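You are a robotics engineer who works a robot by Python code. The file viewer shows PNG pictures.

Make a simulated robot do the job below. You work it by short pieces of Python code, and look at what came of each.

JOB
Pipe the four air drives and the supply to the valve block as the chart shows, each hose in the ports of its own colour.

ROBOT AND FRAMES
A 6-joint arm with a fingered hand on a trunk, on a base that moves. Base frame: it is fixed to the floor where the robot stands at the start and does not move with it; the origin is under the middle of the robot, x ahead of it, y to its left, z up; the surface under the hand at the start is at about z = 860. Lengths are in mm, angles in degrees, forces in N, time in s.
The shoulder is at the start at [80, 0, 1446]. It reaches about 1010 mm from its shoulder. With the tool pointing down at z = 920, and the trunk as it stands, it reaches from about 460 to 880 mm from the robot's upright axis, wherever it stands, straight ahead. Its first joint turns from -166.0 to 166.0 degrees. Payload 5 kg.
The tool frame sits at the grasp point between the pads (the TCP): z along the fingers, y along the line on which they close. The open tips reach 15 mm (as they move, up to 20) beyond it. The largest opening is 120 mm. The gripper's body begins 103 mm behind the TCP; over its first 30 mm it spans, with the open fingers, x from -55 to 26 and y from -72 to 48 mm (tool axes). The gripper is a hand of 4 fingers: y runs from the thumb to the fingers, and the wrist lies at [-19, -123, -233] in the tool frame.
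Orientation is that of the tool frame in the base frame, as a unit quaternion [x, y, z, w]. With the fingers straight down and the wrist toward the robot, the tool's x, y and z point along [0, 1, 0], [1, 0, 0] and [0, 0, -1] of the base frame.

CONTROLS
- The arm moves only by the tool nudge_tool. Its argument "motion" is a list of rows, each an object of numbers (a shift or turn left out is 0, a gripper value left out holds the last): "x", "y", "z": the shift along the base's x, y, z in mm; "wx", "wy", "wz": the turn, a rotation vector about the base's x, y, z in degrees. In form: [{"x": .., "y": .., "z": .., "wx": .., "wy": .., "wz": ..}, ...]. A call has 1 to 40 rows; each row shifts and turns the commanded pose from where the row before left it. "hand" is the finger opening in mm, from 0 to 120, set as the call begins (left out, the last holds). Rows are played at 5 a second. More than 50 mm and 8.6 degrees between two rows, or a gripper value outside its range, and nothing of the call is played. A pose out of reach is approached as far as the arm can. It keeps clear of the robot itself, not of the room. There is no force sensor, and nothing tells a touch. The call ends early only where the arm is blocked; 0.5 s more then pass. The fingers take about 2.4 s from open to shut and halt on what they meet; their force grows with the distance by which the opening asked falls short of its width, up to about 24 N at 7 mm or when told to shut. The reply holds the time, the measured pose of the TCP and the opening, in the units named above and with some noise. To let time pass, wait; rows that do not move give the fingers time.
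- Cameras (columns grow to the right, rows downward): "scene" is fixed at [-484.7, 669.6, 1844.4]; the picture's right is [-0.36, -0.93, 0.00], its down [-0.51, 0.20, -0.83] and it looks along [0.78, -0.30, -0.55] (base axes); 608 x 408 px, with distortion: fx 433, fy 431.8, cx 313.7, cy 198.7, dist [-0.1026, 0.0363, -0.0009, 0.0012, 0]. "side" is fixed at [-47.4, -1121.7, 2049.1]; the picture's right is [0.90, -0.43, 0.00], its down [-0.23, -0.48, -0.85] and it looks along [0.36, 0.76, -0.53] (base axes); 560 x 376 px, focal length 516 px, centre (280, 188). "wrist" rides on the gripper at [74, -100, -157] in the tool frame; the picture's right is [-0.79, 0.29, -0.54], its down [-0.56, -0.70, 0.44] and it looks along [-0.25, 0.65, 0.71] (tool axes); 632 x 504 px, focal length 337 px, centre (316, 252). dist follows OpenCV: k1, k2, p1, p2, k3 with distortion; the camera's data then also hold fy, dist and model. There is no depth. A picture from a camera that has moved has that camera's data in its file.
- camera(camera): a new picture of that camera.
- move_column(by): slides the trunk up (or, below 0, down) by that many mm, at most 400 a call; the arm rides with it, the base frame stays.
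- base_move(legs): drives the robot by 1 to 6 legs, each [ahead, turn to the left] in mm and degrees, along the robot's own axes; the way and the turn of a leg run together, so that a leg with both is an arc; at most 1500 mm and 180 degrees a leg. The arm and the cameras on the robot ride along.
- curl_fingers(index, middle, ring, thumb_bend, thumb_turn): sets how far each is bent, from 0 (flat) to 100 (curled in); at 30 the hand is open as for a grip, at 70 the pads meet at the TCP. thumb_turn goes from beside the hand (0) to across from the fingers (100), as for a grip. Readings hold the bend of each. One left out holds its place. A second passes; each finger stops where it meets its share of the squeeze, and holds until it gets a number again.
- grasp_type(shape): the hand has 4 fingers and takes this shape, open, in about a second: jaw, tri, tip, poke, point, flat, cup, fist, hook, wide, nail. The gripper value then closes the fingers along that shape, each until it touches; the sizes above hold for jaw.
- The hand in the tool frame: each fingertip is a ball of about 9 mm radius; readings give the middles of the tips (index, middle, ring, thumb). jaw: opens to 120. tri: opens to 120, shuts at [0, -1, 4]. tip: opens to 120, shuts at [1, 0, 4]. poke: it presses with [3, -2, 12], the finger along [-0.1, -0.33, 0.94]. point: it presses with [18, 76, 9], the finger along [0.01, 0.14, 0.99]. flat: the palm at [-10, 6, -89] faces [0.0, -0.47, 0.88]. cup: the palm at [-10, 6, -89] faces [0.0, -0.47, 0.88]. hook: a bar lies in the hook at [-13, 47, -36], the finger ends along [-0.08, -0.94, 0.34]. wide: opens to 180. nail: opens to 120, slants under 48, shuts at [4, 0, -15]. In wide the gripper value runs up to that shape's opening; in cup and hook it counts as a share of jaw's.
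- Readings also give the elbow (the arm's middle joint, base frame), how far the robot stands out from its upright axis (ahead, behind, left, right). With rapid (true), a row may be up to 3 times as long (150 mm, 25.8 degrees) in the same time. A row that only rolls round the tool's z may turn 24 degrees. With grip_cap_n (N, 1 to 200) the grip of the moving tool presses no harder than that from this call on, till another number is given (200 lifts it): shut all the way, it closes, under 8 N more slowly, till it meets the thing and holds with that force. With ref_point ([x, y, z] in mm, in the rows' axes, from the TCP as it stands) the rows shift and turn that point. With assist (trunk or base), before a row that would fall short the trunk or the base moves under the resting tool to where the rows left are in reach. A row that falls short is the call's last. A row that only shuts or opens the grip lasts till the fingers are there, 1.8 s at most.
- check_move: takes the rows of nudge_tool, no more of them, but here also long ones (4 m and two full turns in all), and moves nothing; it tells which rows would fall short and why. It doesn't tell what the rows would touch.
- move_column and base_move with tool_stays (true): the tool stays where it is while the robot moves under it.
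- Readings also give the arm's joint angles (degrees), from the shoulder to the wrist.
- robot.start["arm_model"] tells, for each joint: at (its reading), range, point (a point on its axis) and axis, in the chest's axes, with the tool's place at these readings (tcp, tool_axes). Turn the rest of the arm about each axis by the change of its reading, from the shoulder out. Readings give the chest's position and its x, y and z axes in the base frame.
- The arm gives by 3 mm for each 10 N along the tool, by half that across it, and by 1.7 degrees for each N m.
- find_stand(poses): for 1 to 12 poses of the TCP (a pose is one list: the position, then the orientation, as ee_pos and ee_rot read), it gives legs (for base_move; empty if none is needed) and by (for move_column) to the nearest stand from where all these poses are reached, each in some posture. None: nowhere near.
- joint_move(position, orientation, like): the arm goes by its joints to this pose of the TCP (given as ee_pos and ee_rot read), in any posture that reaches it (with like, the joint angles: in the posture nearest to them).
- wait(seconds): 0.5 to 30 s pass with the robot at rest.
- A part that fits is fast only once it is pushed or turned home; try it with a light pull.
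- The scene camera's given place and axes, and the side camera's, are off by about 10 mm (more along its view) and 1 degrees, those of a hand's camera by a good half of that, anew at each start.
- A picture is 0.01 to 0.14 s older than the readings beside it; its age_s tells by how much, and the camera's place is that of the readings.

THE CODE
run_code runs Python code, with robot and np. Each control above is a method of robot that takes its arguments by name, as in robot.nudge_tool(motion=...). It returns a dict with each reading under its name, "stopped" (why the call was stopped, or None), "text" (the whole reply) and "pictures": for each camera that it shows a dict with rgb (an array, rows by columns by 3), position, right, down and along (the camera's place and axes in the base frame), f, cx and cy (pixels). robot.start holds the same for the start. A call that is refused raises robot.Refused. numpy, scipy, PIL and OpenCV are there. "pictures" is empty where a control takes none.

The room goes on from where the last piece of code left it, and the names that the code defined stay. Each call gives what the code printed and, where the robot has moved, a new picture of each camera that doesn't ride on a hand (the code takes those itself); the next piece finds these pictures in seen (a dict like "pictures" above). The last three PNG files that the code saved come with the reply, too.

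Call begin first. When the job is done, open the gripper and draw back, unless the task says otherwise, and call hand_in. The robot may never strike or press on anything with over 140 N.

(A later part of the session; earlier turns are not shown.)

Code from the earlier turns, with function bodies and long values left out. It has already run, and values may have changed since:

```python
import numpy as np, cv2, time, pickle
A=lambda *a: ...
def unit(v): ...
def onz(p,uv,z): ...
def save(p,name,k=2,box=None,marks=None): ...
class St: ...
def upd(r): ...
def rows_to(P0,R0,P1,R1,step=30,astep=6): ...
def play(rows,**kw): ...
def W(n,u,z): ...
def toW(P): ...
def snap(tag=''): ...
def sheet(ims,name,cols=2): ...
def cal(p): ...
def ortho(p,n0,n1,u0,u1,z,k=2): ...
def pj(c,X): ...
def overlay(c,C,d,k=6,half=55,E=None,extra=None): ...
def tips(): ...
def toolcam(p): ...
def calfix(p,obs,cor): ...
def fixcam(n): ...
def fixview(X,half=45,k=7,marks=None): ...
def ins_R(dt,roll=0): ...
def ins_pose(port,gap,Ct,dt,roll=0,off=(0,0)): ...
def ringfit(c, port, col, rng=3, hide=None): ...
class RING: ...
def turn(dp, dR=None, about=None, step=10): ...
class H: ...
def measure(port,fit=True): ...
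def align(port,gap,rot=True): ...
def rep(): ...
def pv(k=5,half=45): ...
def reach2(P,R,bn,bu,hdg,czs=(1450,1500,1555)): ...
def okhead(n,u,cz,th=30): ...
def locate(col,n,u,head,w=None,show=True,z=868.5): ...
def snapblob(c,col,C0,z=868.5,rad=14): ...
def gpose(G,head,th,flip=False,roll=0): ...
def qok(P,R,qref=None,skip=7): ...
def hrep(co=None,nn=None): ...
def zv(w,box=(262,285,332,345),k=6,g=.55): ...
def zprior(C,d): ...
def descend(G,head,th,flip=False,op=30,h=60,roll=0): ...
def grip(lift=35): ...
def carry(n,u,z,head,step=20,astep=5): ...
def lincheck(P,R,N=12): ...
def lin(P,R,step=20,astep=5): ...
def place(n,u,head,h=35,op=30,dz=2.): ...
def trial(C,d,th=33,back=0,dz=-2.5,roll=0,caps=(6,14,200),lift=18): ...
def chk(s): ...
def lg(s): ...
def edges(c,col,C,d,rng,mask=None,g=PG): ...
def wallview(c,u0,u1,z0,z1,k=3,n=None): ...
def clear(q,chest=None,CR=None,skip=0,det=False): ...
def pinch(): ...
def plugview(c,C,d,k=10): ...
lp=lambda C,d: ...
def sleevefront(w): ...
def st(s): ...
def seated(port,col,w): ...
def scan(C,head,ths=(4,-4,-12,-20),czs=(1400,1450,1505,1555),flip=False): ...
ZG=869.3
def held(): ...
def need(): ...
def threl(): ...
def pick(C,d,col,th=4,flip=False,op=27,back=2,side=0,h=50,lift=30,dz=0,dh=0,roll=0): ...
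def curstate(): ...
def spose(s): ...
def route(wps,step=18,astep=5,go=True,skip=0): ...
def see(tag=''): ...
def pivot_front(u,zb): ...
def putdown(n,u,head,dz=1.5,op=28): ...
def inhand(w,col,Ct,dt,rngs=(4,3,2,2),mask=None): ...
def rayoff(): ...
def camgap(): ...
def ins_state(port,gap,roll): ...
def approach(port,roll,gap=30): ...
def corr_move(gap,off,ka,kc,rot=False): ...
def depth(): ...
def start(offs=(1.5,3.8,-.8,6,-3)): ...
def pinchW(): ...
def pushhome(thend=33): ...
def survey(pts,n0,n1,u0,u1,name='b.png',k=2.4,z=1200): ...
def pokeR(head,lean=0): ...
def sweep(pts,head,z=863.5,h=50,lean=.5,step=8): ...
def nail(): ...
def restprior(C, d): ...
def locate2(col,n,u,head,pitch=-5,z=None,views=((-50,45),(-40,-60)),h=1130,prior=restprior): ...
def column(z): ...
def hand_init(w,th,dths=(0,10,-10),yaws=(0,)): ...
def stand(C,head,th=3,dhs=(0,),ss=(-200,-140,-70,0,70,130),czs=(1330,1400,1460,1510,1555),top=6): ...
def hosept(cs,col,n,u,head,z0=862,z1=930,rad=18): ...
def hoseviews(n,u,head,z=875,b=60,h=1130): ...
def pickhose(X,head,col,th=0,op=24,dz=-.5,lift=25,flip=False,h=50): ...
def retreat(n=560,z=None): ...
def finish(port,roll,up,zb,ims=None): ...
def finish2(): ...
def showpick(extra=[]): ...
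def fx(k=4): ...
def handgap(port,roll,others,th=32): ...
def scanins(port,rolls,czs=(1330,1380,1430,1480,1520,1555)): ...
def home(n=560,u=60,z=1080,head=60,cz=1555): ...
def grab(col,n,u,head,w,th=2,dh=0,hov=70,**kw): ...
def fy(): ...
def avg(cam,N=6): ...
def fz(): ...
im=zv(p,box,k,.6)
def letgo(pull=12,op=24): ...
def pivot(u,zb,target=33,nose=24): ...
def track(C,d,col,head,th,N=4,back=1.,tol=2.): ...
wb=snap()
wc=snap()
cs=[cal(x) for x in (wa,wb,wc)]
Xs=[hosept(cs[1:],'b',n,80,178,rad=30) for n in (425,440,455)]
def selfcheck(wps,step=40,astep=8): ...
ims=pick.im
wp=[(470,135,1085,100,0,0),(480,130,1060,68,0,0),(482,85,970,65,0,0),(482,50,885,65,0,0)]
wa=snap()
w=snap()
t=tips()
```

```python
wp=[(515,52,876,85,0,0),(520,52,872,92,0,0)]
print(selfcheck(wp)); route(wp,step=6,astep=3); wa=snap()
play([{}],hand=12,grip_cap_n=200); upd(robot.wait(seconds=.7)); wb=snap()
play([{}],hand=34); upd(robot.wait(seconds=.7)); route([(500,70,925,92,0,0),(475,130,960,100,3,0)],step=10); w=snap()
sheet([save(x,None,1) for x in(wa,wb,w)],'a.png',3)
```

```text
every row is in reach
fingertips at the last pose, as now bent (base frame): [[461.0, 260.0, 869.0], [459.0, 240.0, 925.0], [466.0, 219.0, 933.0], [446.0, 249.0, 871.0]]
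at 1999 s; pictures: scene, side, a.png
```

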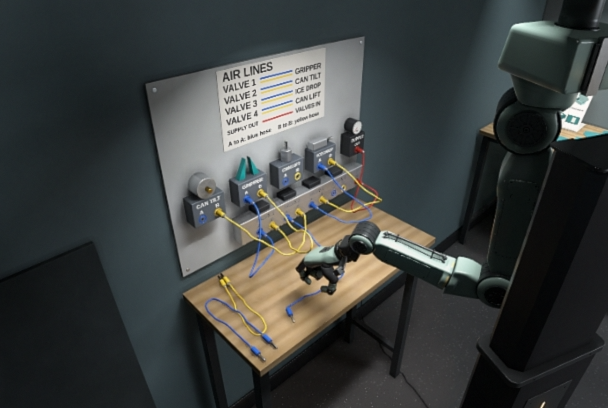

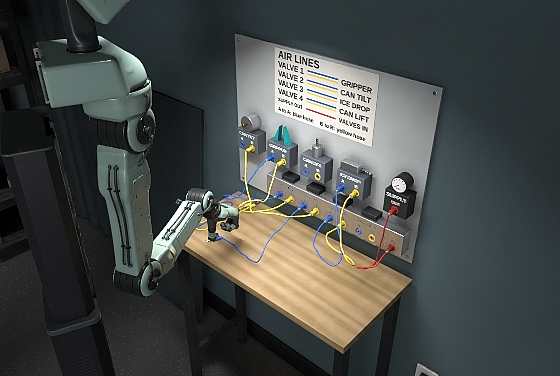

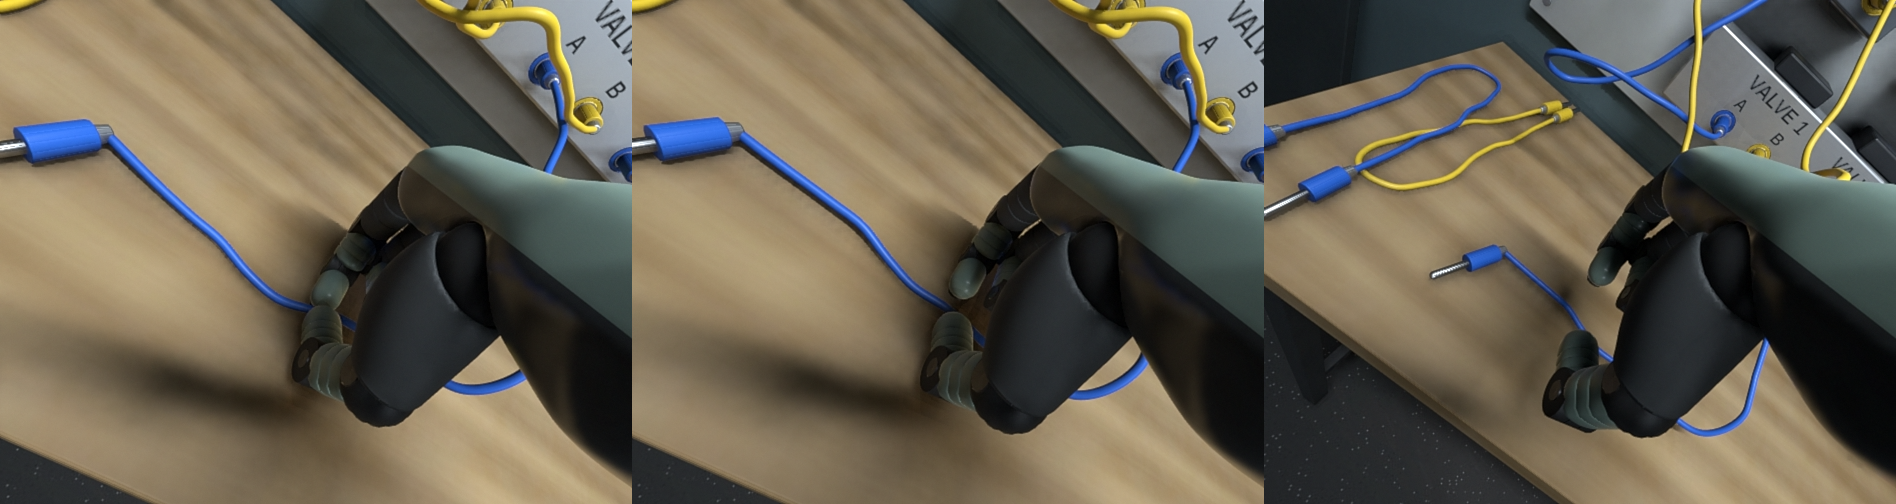

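```python
c=cal(w); X=toW(onz(c,(1485-1264,259),868)); X2=toW(onz(c,(1432-1264,275),864)); h0=np.degrees(np.arctan2(X2[1]-X[1],X2[0]-X[0])); print(X,h0)
route([(470,195,935,140,3,0)],step=14)
grab('b',X[0],X[1],h0,w,hov=42,h=35)
route([(480,220,915,145,5)],step=10)
sheet(fx(3.3),'b.png')
```

```text
[515.65 200.83 868.  ] 152.0634160683551
plug [514.82 203.3  868.67] [157.03  -0.96] cost 0.13 [86]
[515.49 203.32 868.31] [156.45  -1.52] cost 0.30 [86, 79]
at [ 0.4 -0.5  1.1]
in hand: th 1.7 yawoff -3.7 ahead 3.1 low 2.1 cost 0.12 [62]
[518.48 201.58 894.39 156.51   1.84  -0.08]
at 2014 s; pictures: scene, side, a.png, b.png
```

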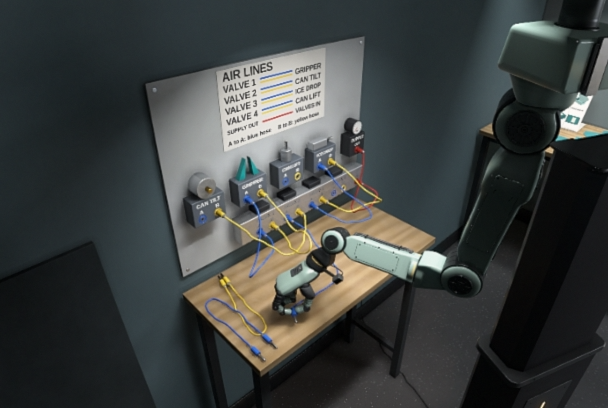

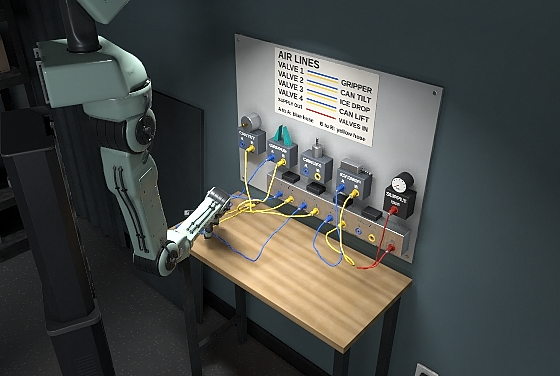

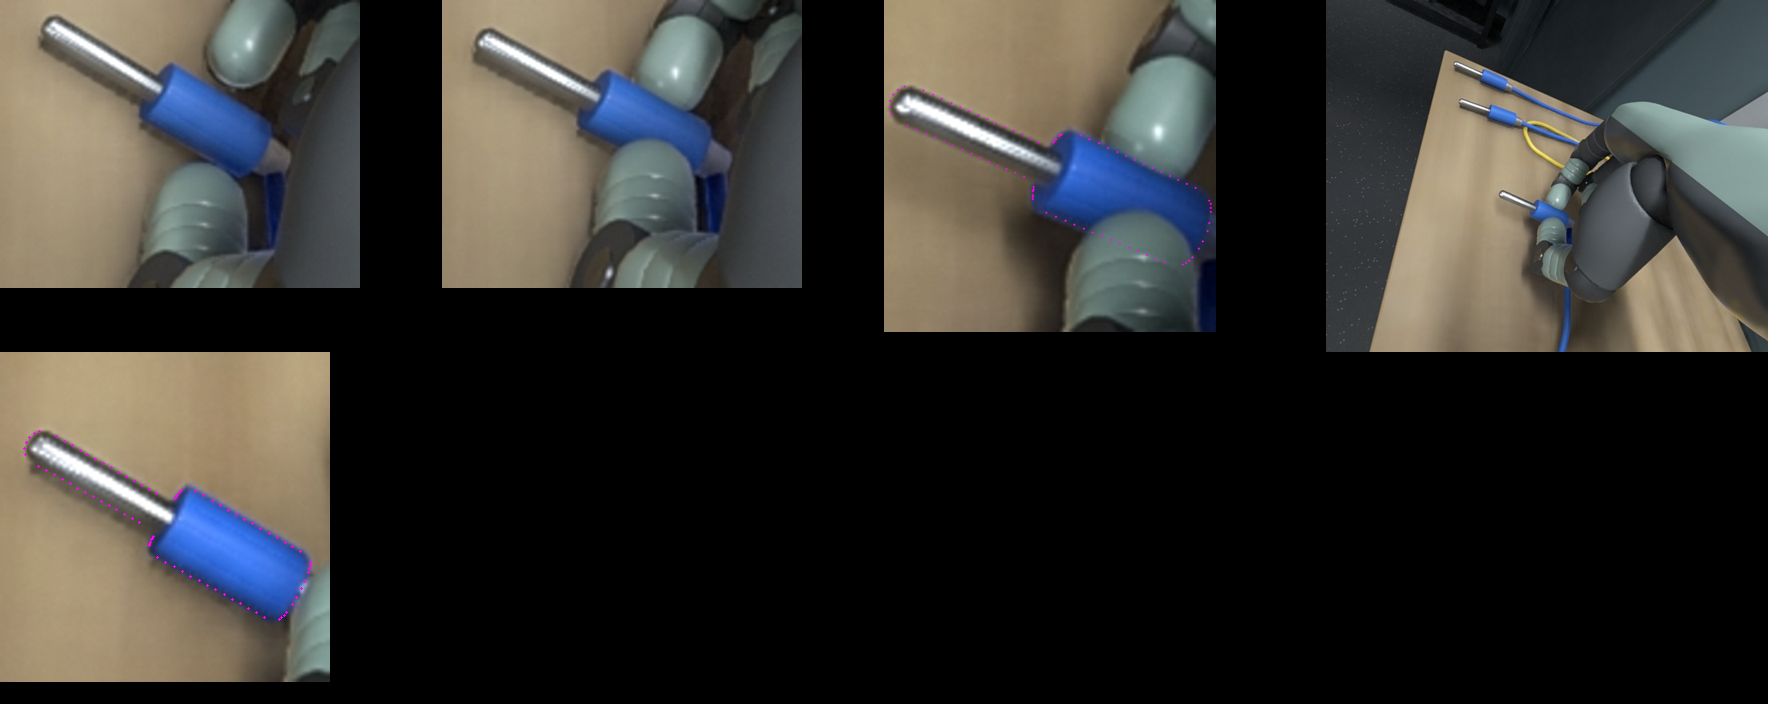

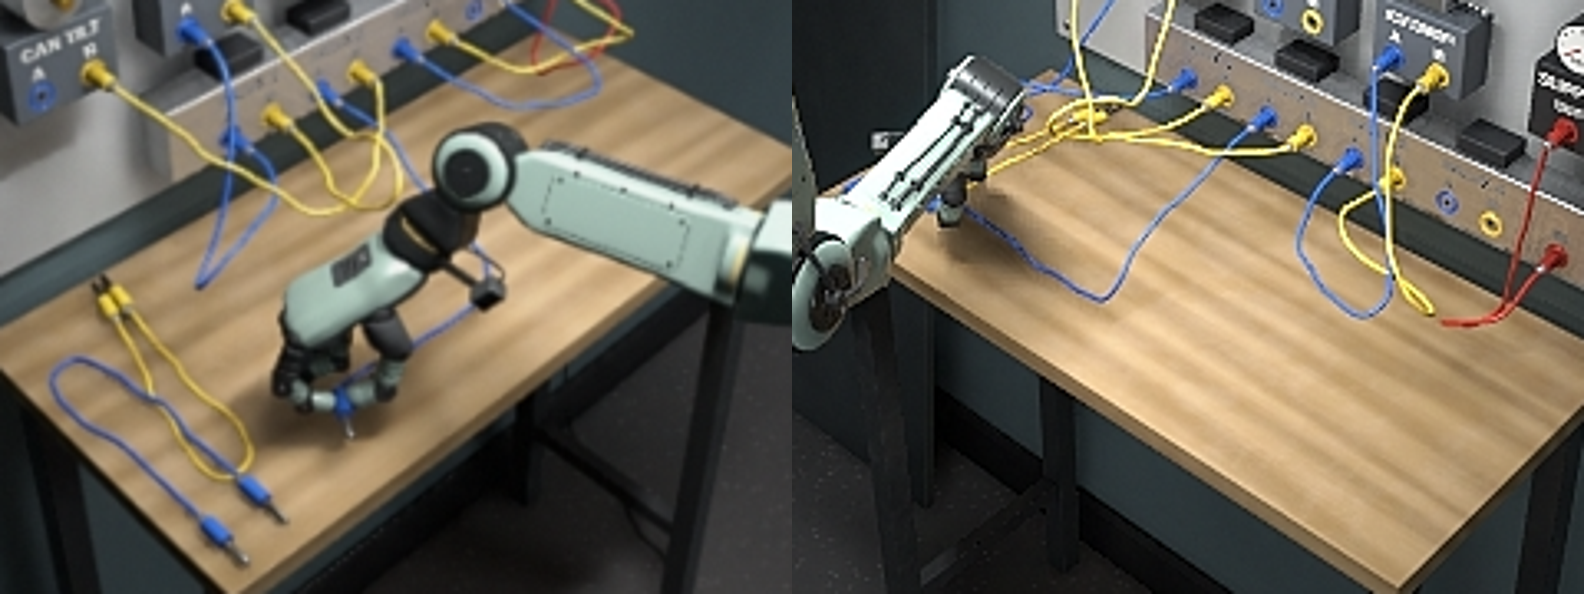

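```python
def tpivot(n,u,head,target=33,dz=1.2):
    t0=max(threl(),2)
    route([(n,u,ZG+14,head,t0,0)],step=12); route([(n,u,ZG+dz+2,head,t0+6,-1),(n,u,ZG+dz,head,t0+14,-3),(n,u,ZG+dz,head,target+4,-5)],step=4,astep=3)
    w0=snap(); print('pinch',curstate(),tips().ravel())
    route([(n,u,ZG+40,head,target,0)],step=8); w=snap(); need(); hand_init(w,target-3)
    return [zv(w0,(200,225,420,400),2.4,.7),overlay(toolcam(w),H.C,H.d,4,52)]
wp=[(480,190,884,130,3,0),(480,190,871,130,37,-5)]
print(route(wp,go=False,skip=7),selfcheck(wp),route(wp,go=False))
```

```text
(np.float64(18.6), array([480., 190., 871., 130.,  37.,  -5.]), array([-26.,   5.,   0.,  68.,  58., -66., -47.])) every row is in reach
fingertips at the last pose, as now bent (base frame): [[368.0, 376.0, 872.0], [402.0, 339.0, 904.0], [421.0, 326.0, 897.0], [359.0, 350.0, 870.0]] (np.float64(-11.6), array([480., 190., 871., 130.,  37.,  -5.]), array([-26.,   5.,   0.,  68.,  58., -66., -47.]))
at 2014 s; pictures: scene, side
```

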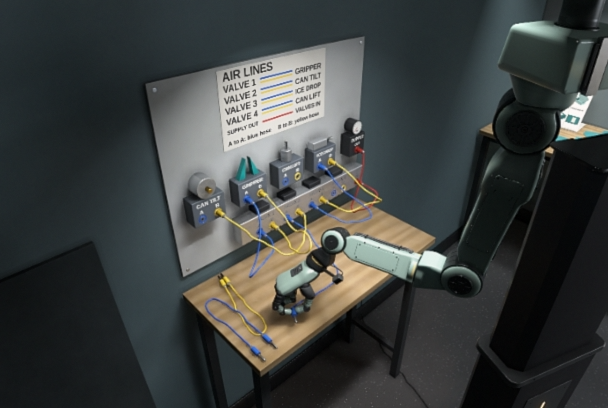

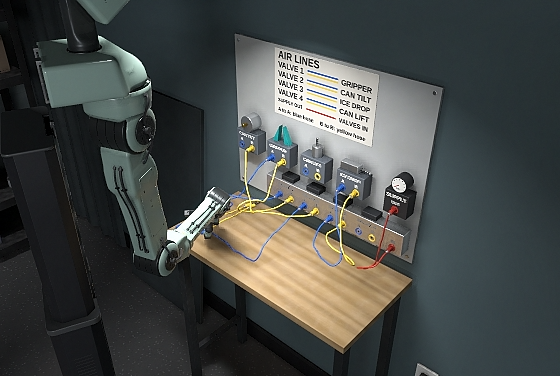

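```python
def tpivot(n,u,head,target=33,dz=1.2):
    t0=max(threl(),2)
    route([(n,u,ZG+14,head,t0,0)],step=12,skip=7); route([(n,u,ZG+dz+2,head,t0+6,-1),(n,u,ZG+dz,head,t0+14,-3),(n,u,ZG+dz,head,target+4,-5)],step=4,astep=3,skip=7)
    w0=snap(); print('pinch',curstate(),tips().ravel())
    route([(n,u,ZG+40,head,target,0)],step=8,skip=7); w=snap(); need(); hand_init(w,target-3)
    return [zv(w0,(200,225,420,400),2.4,.7),overlay(toolcam(w),H.C,H.d,4,52)]
sheet(tpivot(480,190,130),'a.png')
```

```text
pinch [479.87 189.3  872.98 129.92  36.88  -5.  ] [  4.6  10.7 -14.8 -11.   -3.1 -68.3 -33.2  -4.7 -77.5   4.2 -15.7 -17.7]
in hand: th 1.5 yawoff -1.7 ahead 3.8 low 1.4 cost 0.22 [64]
at 2021 s; pictures: scene, side, a.png
```

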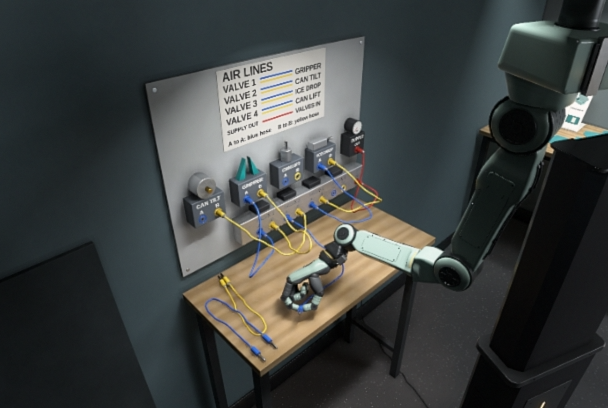

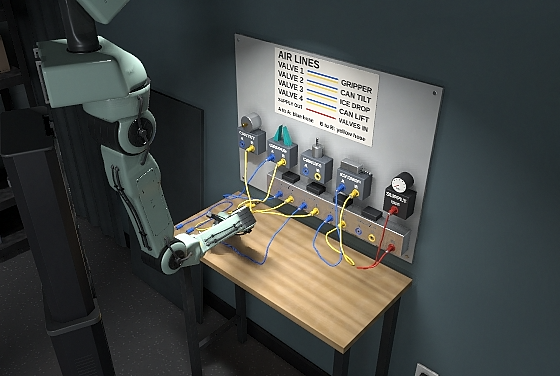

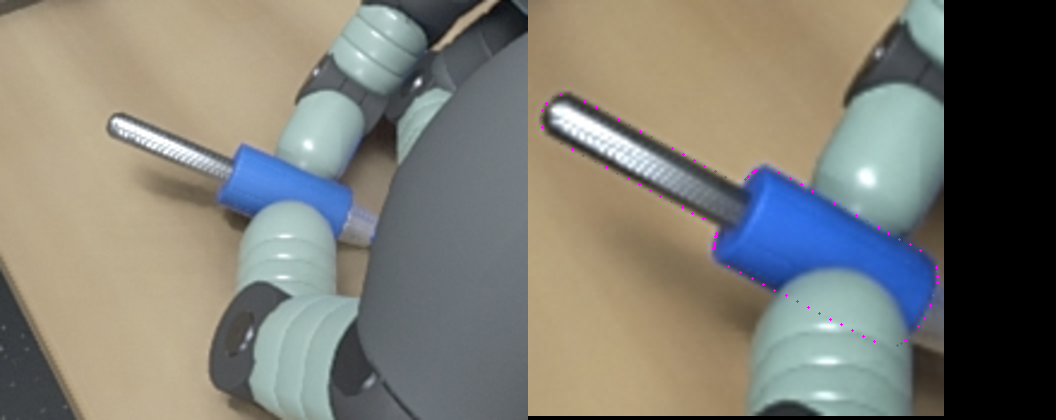

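```python
wp=[(470,130,990,100,25),(480,0,1120,50,35),(570,-60,1130,15,32),(680,-45,1085,0,28)]
print(route(wp,go=False,skip=7),selfcheck(wp)); route(wp,step=14,skip=7); w=snap(); need(); hand_init(w,1); ims=[overlay(toolcam(w),H.C,H.d,4,52)]
if abs(threl())>8: H.d=unit([1,-.05,0.02])
ims.append(pivot(-40,1115.2,target=37)); sheet(ims,'a.png'); sheet(fy(),'b.png')
```

```text
(np.float64(9.4), array([ 480.,    0., 1120.,   50.,   35.,    0.]), array([-25., -19.,   0., 138.,  -5., -69.,  55.])) would fall short: row 5, 6, 7, 8, 9, 10 (row 5: the arm would meet the robot's body; short by 22.0 mm and 6.0 degrees; another posture of the arm reaches the last pose; with assist the robot looks for a place from which the rows are in reach)
fingertips at the last pose, as now bent (base frame): [[
Traceback (most recent call last):
  File "code200", line 2, in <module>
    print(route(wp,go=False,skip=7),selfcheck(wp)); route(wp,step=14,skip=7); w=snap(); need(); hand_init(w,1); ims=[overlay(toolcam(w),H.C,H.d,4,52)]
                                                    ~~~~~^^^^^^^^^^^^^^^^^^^
Exception: ["out of reach, approached as far as the arm can: row 14 (row 14: the arm would meet the robot's body; short by 9.0 mm and 3.0 degrees)"]
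at 2024 s; pictures: scene, side
```

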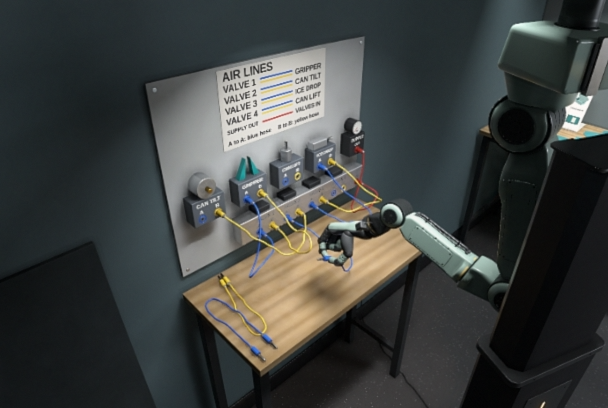

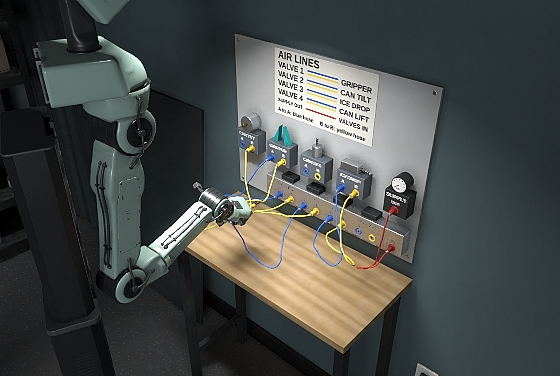

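```python
H.head=85; H.head=curstate()[3]; print(curstate(),St.q,held())
wp=[(490,70,1110,80,22),(545,10,1160,55,28),(590,-55,1140,15,32),(680,-45,1085,0,28)]
s=selfcheck(wp); print(route(wp,go=False,skip=7),s)
if s.startswith('every'):
    route(wp,step=14,skip=7); w=snap(); need(); hand_init(w,1); ims=[overlay(toolcam(w),H.C,H.d,4,52)]
    if abs(threl())>8: H.d=unit([1,-.05,0.02])
    ims.append(pivot(-40,1115.2,target=37)); sheet(ims,'a.png'); sheet(fy(),'b.png')
```

```text
[ 473.58   82.3  1038.01   81.22   28.85    0.13] [-26.2 -16.7   0.  124.   15.4 -63.6  21.4] True
(np.float64(12.9), array([ 527.,   30., 1143.,   63.,   26.,    0.]), array([-27.,  -6.,   0., 134.,  -1., -84.,  40.])) every row is in reach
fingertips at the last pose, as now bent (base frame): [[649.0, 219.0, 1086.0], [607.0, 217.0, 1126.0], [584.0, 210.0, 1124.0], [637.0, 242.0, 1087.0]]
in hand: th 11.8 yawoff 5.4 ahead 3.6 low 2.5 cost 0.68 [63]
in hand: th 30.0 yawoff 3.5 ahead 3.3 low 2.0 cost 0.28 [64]
at 2038 s; pictures: scene, side, a.png, b.png
```

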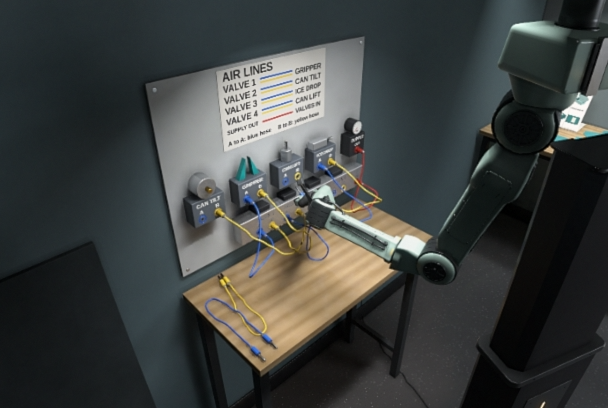

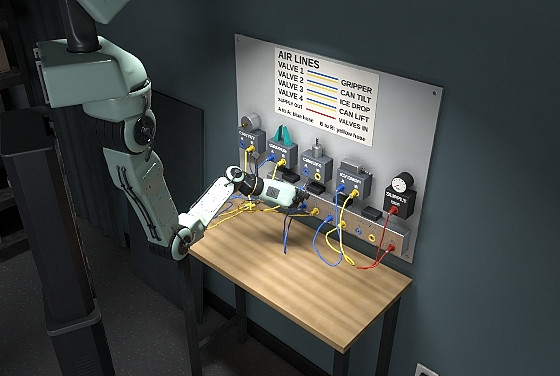

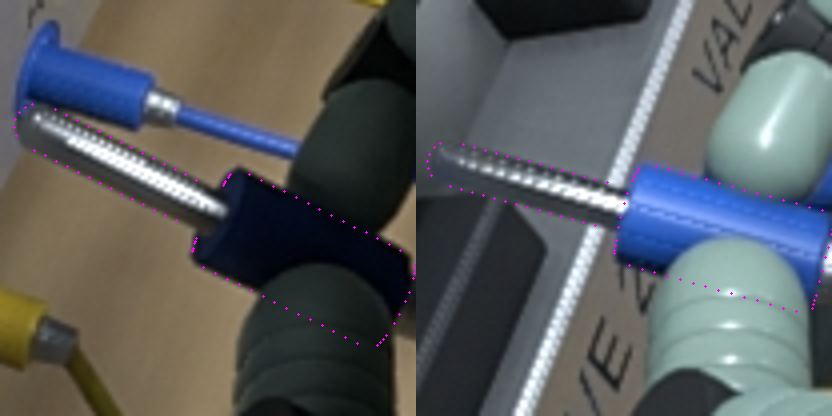

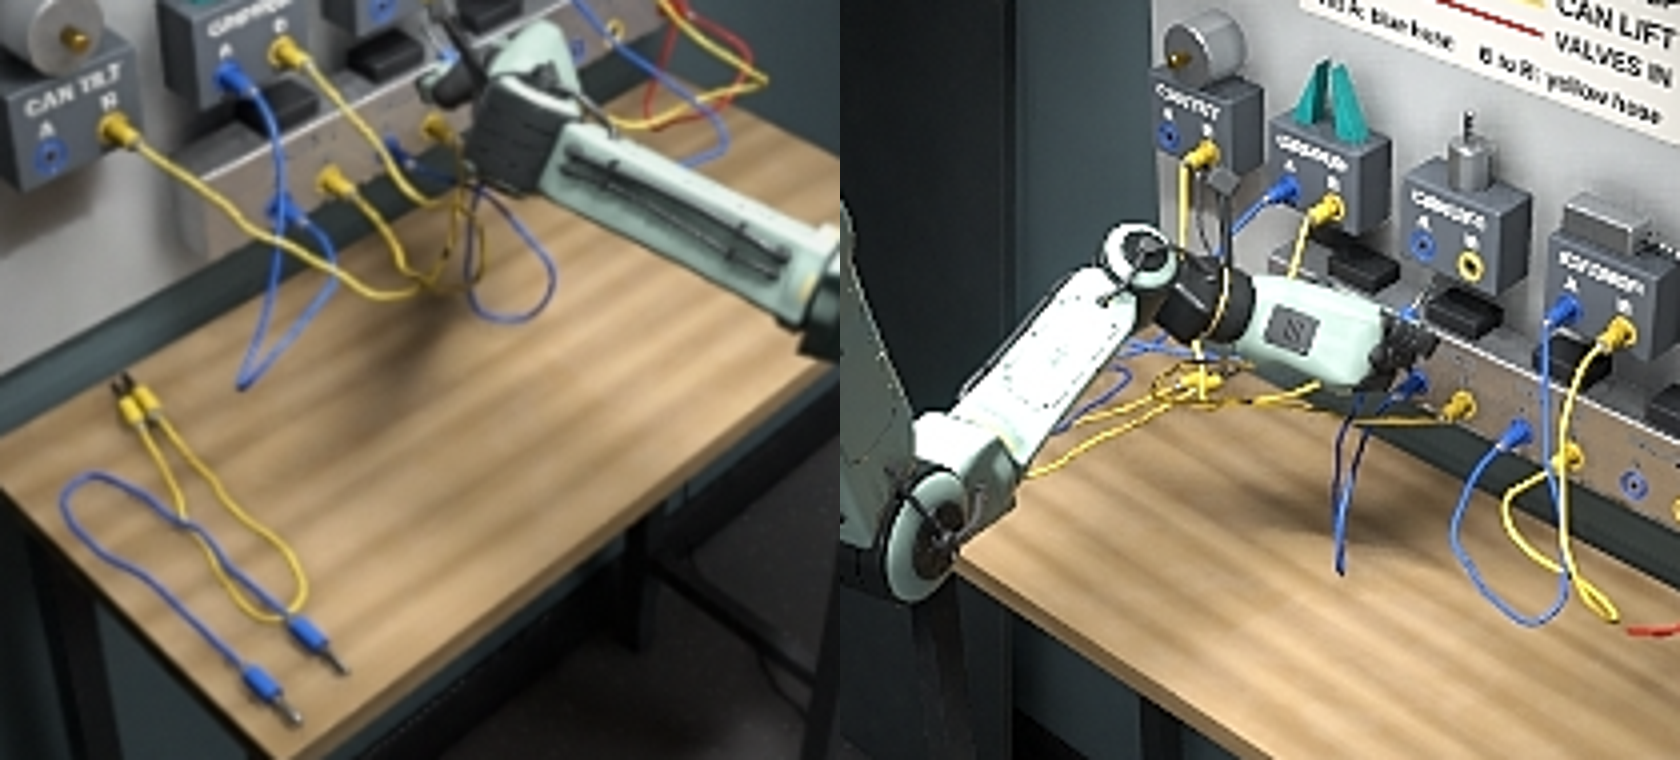

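```python
wp=[(600,-55,1140,15,40),(520,-10,1130,55,22),(470,110,1040,78,8),(475,240,960,75,12),(520,345,970,55,25)]
wp2=[(610,355,1070,20,35),(670,330,1130,0,33)]
s=selfcheck(wp); print(route(wp+wp2,go=False,skip=7),s)
if s.startswith('every'):
    route(wp,step=14,skip=7); see(); a=fy(); route(wp2,step=10,skip=7); i1=see(); b=fy(); sheet(a+b,'a.png')
```

```text
(np.float64(12.9), array([ 520.,  -10., 1130.,   55.,   22.,    0.]), array([-26.,  -7.,   0., 134.,  -9., -85.,  44.])) every row is in reach
fingertips at the last pose, as now bent (base frame): [[353.0, 522.0, 970.0], [331.0, 488.0, 1012.0], [323.0, 465.0, 1011.0], [326.0, 525.0, 970.0]]
 in hand: th 25.9 yawoff 1.7 ahead 3.2 low 3.4 cost 0.29 [66]
 in hand: th 22.5 yawoff 1.5 ahead 3.3 low 3.4 cost 0.81 [63]
at 2055 s; pictures: scene, side, a.png
```

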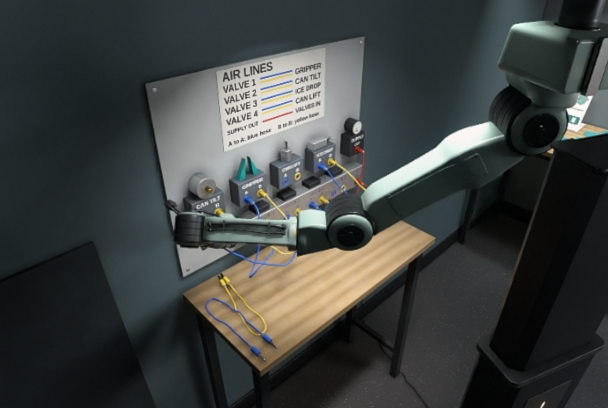

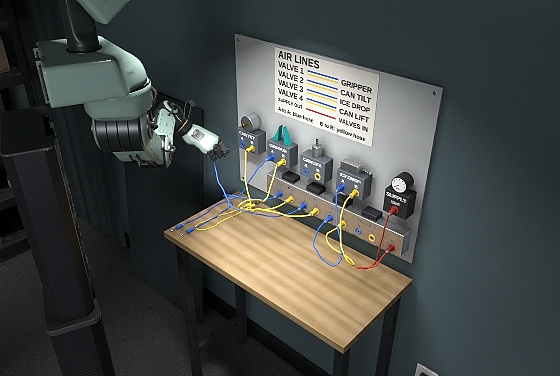

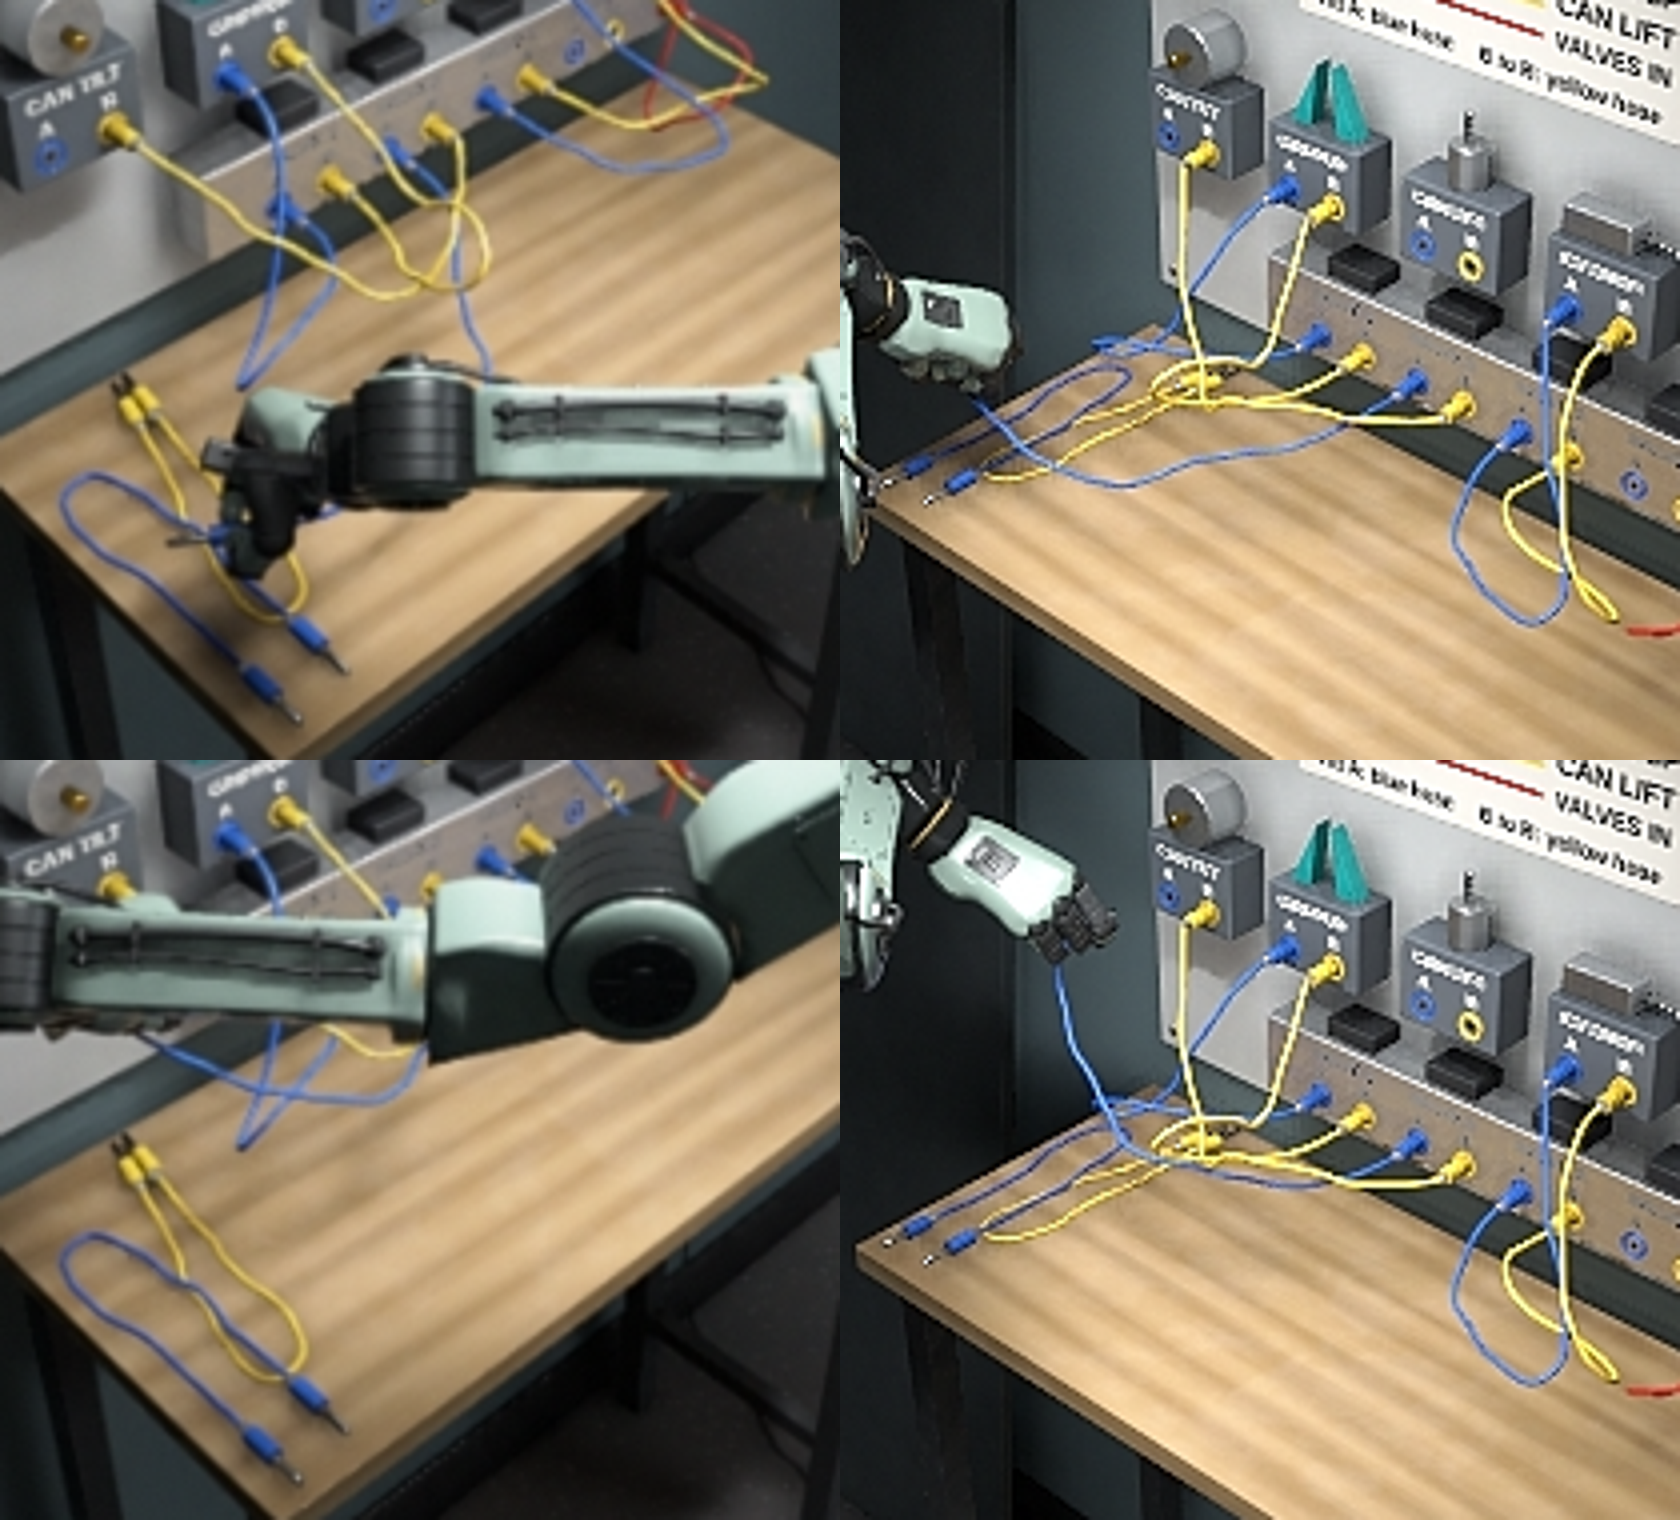

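```python
import inspect, glob
print(curstate())
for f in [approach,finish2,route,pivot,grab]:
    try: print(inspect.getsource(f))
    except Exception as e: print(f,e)
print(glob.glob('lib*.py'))
```

```text
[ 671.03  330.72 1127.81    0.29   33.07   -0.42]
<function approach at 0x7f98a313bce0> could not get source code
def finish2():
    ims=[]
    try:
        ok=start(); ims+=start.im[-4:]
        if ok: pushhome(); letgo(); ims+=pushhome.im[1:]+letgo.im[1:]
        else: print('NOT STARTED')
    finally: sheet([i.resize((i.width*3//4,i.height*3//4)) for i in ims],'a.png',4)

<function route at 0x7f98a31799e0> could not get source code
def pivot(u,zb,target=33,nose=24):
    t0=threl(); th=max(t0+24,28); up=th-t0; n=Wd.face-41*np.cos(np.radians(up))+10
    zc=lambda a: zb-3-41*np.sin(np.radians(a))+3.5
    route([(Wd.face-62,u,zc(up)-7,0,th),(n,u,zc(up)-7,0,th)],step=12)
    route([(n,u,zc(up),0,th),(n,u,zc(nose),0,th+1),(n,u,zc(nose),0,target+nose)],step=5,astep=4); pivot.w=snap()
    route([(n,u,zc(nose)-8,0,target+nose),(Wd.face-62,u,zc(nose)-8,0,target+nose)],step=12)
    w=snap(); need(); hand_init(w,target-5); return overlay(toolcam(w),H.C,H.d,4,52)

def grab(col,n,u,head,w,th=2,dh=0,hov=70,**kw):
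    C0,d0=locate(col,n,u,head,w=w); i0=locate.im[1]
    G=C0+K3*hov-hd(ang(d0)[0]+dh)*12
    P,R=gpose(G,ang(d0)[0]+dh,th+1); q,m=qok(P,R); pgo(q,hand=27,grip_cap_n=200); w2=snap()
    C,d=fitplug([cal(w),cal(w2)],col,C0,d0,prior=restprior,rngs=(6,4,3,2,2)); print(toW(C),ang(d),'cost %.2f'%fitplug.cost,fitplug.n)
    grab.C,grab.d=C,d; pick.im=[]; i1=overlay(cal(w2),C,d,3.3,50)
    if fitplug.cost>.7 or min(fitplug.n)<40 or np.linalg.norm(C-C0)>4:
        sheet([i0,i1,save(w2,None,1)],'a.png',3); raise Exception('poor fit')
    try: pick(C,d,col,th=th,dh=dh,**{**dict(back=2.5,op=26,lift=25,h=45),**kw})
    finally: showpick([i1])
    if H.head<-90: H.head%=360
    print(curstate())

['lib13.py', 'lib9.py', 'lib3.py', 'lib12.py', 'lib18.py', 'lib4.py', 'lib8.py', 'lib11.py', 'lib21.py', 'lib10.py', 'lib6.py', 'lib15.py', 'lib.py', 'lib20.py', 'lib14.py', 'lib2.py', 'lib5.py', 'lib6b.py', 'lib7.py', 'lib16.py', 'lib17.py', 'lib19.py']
at 2055 s; pictures: none, as the robot has not moved
```

```python
import re,ast
names=['route','approach','start','pushhome','letgo','retreat','home','column','pick','pickhose','hosept','sweep','nail','locate','handgap','scanins','selfcheck','survey','lookat','fx','fy','avg','stand','need','held','hand_init','showpick','track','ortho','gridim','see','gpose','curstate']
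order=['lib.py']+sorted([f for f in glob.glob('lib*.py') if f!='lib.py'],key=lambda s:(int(re.findall(r'\d+',s)[0]),s))
SRC={}
for f in order:
    s=open(f).read()
    for nd in ast.parse(s).body:
        if isinstance(nd,ast.FunctionDef): SRC[nd.name]=(f,ast.get_source_segment(s,nd))
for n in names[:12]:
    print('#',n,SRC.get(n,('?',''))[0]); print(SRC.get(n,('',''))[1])
```

```text
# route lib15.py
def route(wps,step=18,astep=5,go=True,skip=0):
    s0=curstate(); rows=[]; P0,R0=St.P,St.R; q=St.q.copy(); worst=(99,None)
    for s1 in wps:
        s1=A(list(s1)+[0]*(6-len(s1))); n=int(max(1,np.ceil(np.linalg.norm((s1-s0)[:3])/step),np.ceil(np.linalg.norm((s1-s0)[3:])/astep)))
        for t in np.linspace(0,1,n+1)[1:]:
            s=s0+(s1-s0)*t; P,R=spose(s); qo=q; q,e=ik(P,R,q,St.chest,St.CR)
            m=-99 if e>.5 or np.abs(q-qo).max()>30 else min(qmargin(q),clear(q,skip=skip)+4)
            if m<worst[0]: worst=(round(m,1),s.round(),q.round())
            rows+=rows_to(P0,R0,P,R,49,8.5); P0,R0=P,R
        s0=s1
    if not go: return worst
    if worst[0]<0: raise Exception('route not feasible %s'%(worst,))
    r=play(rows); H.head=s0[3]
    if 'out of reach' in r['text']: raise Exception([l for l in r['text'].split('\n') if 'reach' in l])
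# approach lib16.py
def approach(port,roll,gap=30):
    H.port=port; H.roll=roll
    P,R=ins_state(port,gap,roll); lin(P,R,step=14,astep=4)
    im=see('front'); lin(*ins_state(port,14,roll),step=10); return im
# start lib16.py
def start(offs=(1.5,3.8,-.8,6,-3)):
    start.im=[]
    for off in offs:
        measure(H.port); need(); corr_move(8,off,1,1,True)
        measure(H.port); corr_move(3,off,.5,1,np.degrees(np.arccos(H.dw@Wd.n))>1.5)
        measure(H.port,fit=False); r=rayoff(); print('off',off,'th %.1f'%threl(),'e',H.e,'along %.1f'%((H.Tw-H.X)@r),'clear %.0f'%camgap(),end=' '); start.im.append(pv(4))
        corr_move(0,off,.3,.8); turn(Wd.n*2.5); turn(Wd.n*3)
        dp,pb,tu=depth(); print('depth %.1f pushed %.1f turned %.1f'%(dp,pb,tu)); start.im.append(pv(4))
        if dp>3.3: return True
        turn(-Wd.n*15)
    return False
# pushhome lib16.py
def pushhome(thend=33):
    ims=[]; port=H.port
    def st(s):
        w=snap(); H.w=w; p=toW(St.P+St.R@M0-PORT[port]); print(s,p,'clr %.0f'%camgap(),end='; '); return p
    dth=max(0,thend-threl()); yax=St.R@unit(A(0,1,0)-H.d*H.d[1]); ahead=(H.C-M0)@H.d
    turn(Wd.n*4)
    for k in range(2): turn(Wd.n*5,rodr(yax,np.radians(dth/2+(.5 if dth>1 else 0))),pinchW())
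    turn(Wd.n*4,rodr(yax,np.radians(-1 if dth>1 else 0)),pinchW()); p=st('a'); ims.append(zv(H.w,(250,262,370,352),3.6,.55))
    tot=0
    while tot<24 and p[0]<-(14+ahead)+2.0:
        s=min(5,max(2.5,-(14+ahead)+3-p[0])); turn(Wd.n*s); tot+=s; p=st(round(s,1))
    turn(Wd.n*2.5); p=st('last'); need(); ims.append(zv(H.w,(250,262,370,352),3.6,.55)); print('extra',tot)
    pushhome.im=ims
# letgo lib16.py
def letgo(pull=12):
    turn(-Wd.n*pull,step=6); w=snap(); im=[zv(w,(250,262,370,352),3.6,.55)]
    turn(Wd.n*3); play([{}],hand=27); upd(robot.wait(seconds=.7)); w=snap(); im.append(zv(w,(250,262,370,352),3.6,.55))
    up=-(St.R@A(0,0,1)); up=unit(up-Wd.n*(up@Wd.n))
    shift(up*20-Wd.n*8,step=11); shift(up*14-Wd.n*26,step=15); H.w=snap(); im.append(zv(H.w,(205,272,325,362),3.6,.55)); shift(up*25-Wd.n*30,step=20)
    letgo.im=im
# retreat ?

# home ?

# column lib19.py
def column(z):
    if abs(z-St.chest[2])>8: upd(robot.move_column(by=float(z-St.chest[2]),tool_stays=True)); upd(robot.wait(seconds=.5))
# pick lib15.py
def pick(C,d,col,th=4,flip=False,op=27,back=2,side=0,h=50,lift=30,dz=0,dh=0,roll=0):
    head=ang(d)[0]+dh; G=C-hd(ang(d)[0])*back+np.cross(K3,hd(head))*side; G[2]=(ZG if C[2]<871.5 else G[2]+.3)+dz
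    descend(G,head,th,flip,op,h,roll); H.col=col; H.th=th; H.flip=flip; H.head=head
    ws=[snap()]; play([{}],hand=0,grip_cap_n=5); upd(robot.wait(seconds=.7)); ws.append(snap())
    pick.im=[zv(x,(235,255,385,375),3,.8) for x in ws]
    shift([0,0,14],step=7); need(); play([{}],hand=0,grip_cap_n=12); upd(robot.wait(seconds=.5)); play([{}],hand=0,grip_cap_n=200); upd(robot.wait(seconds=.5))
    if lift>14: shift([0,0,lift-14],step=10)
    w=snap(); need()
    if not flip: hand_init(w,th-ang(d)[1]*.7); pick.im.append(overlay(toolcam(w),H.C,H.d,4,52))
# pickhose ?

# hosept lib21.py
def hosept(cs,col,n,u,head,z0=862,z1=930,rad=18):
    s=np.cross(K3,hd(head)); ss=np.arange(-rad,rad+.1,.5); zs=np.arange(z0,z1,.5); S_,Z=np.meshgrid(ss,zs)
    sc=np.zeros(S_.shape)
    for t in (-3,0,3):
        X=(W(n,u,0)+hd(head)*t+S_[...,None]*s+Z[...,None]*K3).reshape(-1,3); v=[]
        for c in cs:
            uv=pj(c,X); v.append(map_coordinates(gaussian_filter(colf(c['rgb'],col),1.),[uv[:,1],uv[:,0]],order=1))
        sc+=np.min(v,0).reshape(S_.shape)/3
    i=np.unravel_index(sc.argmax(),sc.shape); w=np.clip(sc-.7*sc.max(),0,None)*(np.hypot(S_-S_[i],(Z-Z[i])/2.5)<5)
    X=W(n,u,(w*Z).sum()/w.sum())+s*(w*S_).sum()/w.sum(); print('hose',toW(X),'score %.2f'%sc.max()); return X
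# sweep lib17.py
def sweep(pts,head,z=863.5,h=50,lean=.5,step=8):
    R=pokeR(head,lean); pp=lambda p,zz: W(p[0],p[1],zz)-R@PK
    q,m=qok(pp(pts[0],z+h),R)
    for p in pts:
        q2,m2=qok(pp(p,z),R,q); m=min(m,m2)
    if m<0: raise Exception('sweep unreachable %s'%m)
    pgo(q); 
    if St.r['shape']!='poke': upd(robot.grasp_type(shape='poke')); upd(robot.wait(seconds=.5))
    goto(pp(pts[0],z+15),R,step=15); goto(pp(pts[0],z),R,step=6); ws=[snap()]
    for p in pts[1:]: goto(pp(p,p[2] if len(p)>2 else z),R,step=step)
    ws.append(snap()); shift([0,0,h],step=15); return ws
at 2055 s; pictures: none, as the robot has not moved
```

```python
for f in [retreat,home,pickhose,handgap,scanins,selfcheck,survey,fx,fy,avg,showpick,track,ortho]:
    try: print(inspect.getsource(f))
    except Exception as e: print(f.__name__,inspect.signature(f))
column(1500); print(curstate(),St.chest); need()
im=approach('tiltA',-4); print(curstate())
sheet([im,save(snap(),None,1)],'a.png',2)
```

```text
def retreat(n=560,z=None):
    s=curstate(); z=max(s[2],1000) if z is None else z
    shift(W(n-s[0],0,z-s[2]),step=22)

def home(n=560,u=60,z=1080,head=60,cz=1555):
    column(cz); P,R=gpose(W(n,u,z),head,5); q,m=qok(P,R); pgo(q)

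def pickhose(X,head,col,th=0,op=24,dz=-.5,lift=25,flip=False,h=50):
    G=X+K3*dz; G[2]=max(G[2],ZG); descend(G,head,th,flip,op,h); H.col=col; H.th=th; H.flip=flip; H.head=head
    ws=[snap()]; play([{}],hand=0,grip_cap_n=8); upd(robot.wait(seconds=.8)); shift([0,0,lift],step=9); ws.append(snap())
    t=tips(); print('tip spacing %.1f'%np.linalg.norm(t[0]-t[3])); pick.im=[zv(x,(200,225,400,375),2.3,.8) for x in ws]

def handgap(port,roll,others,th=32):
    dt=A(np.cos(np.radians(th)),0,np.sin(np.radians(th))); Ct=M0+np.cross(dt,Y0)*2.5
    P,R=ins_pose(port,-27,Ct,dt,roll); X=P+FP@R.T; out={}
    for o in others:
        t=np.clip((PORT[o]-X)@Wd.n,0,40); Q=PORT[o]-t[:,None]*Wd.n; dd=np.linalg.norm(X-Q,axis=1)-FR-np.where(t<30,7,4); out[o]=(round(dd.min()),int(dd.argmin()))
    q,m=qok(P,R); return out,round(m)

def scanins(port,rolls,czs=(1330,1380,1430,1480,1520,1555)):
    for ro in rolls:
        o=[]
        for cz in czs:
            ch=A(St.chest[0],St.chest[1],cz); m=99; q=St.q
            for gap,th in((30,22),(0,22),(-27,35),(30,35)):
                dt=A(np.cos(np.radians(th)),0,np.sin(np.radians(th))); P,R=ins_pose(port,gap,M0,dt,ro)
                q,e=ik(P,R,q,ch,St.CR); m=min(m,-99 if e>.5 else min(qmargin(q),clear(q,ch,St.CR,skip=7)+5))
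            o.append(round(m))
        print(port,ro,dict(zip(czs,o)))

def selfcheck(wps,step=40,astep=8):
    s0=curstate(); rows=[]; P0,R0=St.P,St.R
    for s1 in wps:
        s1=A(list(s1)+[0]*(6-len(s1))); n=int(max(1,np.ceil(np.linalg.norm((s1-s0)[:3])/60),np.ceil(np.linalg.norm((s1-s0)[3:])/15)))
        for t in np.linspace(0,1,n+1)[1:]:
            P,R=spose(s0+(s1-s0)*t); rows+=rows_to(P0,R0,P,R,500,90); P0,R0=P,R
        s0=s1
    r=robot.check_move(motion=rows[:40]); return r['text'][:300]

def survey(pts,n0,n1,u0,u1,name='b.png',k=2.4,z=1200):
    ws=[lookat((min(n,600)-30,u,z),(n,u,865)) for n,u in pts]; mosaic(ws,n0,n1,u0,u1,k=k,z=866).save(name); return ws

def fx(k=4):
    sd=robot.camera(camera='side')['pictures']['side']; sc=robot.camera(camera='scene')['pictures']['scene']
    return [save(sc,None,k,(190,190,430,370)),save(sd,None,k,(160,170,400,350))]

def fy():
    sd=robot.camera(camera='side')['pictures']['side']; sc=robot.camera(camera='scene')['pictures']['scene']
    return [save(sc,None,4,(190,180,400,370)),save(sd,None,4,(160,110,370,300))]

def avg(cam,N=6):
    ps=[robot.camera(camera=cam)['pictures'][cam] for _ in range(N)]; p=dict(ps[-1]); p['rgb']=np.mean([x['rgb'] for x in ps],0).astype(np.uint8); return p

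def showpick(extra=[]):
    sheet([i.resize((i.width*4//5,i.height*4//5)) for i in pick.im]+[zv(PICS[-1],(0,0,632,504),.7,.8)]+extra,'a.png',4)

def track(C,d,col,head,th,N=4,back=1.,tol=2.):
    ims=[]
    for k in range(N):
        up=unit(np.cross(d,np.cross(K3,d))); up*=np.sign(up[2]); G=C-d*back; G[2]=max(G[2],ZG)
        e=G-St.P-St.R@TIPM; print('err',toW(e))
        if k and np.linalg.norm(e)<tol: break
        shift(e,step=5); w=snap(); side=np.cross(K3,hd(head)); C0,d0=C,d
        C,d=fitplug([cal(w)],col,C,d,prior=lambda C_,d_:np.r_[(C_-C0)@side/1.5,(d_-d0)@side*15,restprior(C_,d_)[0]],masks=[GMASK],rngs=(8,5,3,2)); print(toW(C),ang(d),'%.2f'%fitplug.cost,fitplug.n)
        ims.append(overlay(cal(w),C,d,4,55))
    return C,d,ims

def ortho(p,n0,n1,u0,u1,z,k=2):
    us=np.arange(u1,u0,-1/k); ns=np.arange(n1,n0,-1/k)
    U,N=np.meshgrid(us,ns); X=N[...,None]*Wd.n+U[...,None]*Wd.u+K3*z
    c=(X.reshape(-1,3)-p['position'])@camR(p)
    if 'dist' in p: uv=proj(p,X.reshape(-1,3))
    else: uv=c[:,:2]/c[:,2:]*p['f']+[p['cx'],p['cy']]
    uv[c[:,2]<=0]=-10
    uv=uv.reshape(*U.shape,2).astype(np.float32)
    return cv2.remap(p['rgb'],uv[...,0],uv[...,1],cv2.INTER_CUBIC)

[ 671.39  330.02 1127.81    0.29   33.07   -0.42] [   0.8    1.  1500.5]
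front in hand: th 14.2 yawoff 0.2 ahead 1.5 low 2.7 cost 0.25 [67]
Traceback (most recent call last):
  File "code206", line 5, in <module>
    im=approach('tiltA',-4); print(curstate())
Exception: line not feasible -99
at 2061 s; pictures: scene, side
```

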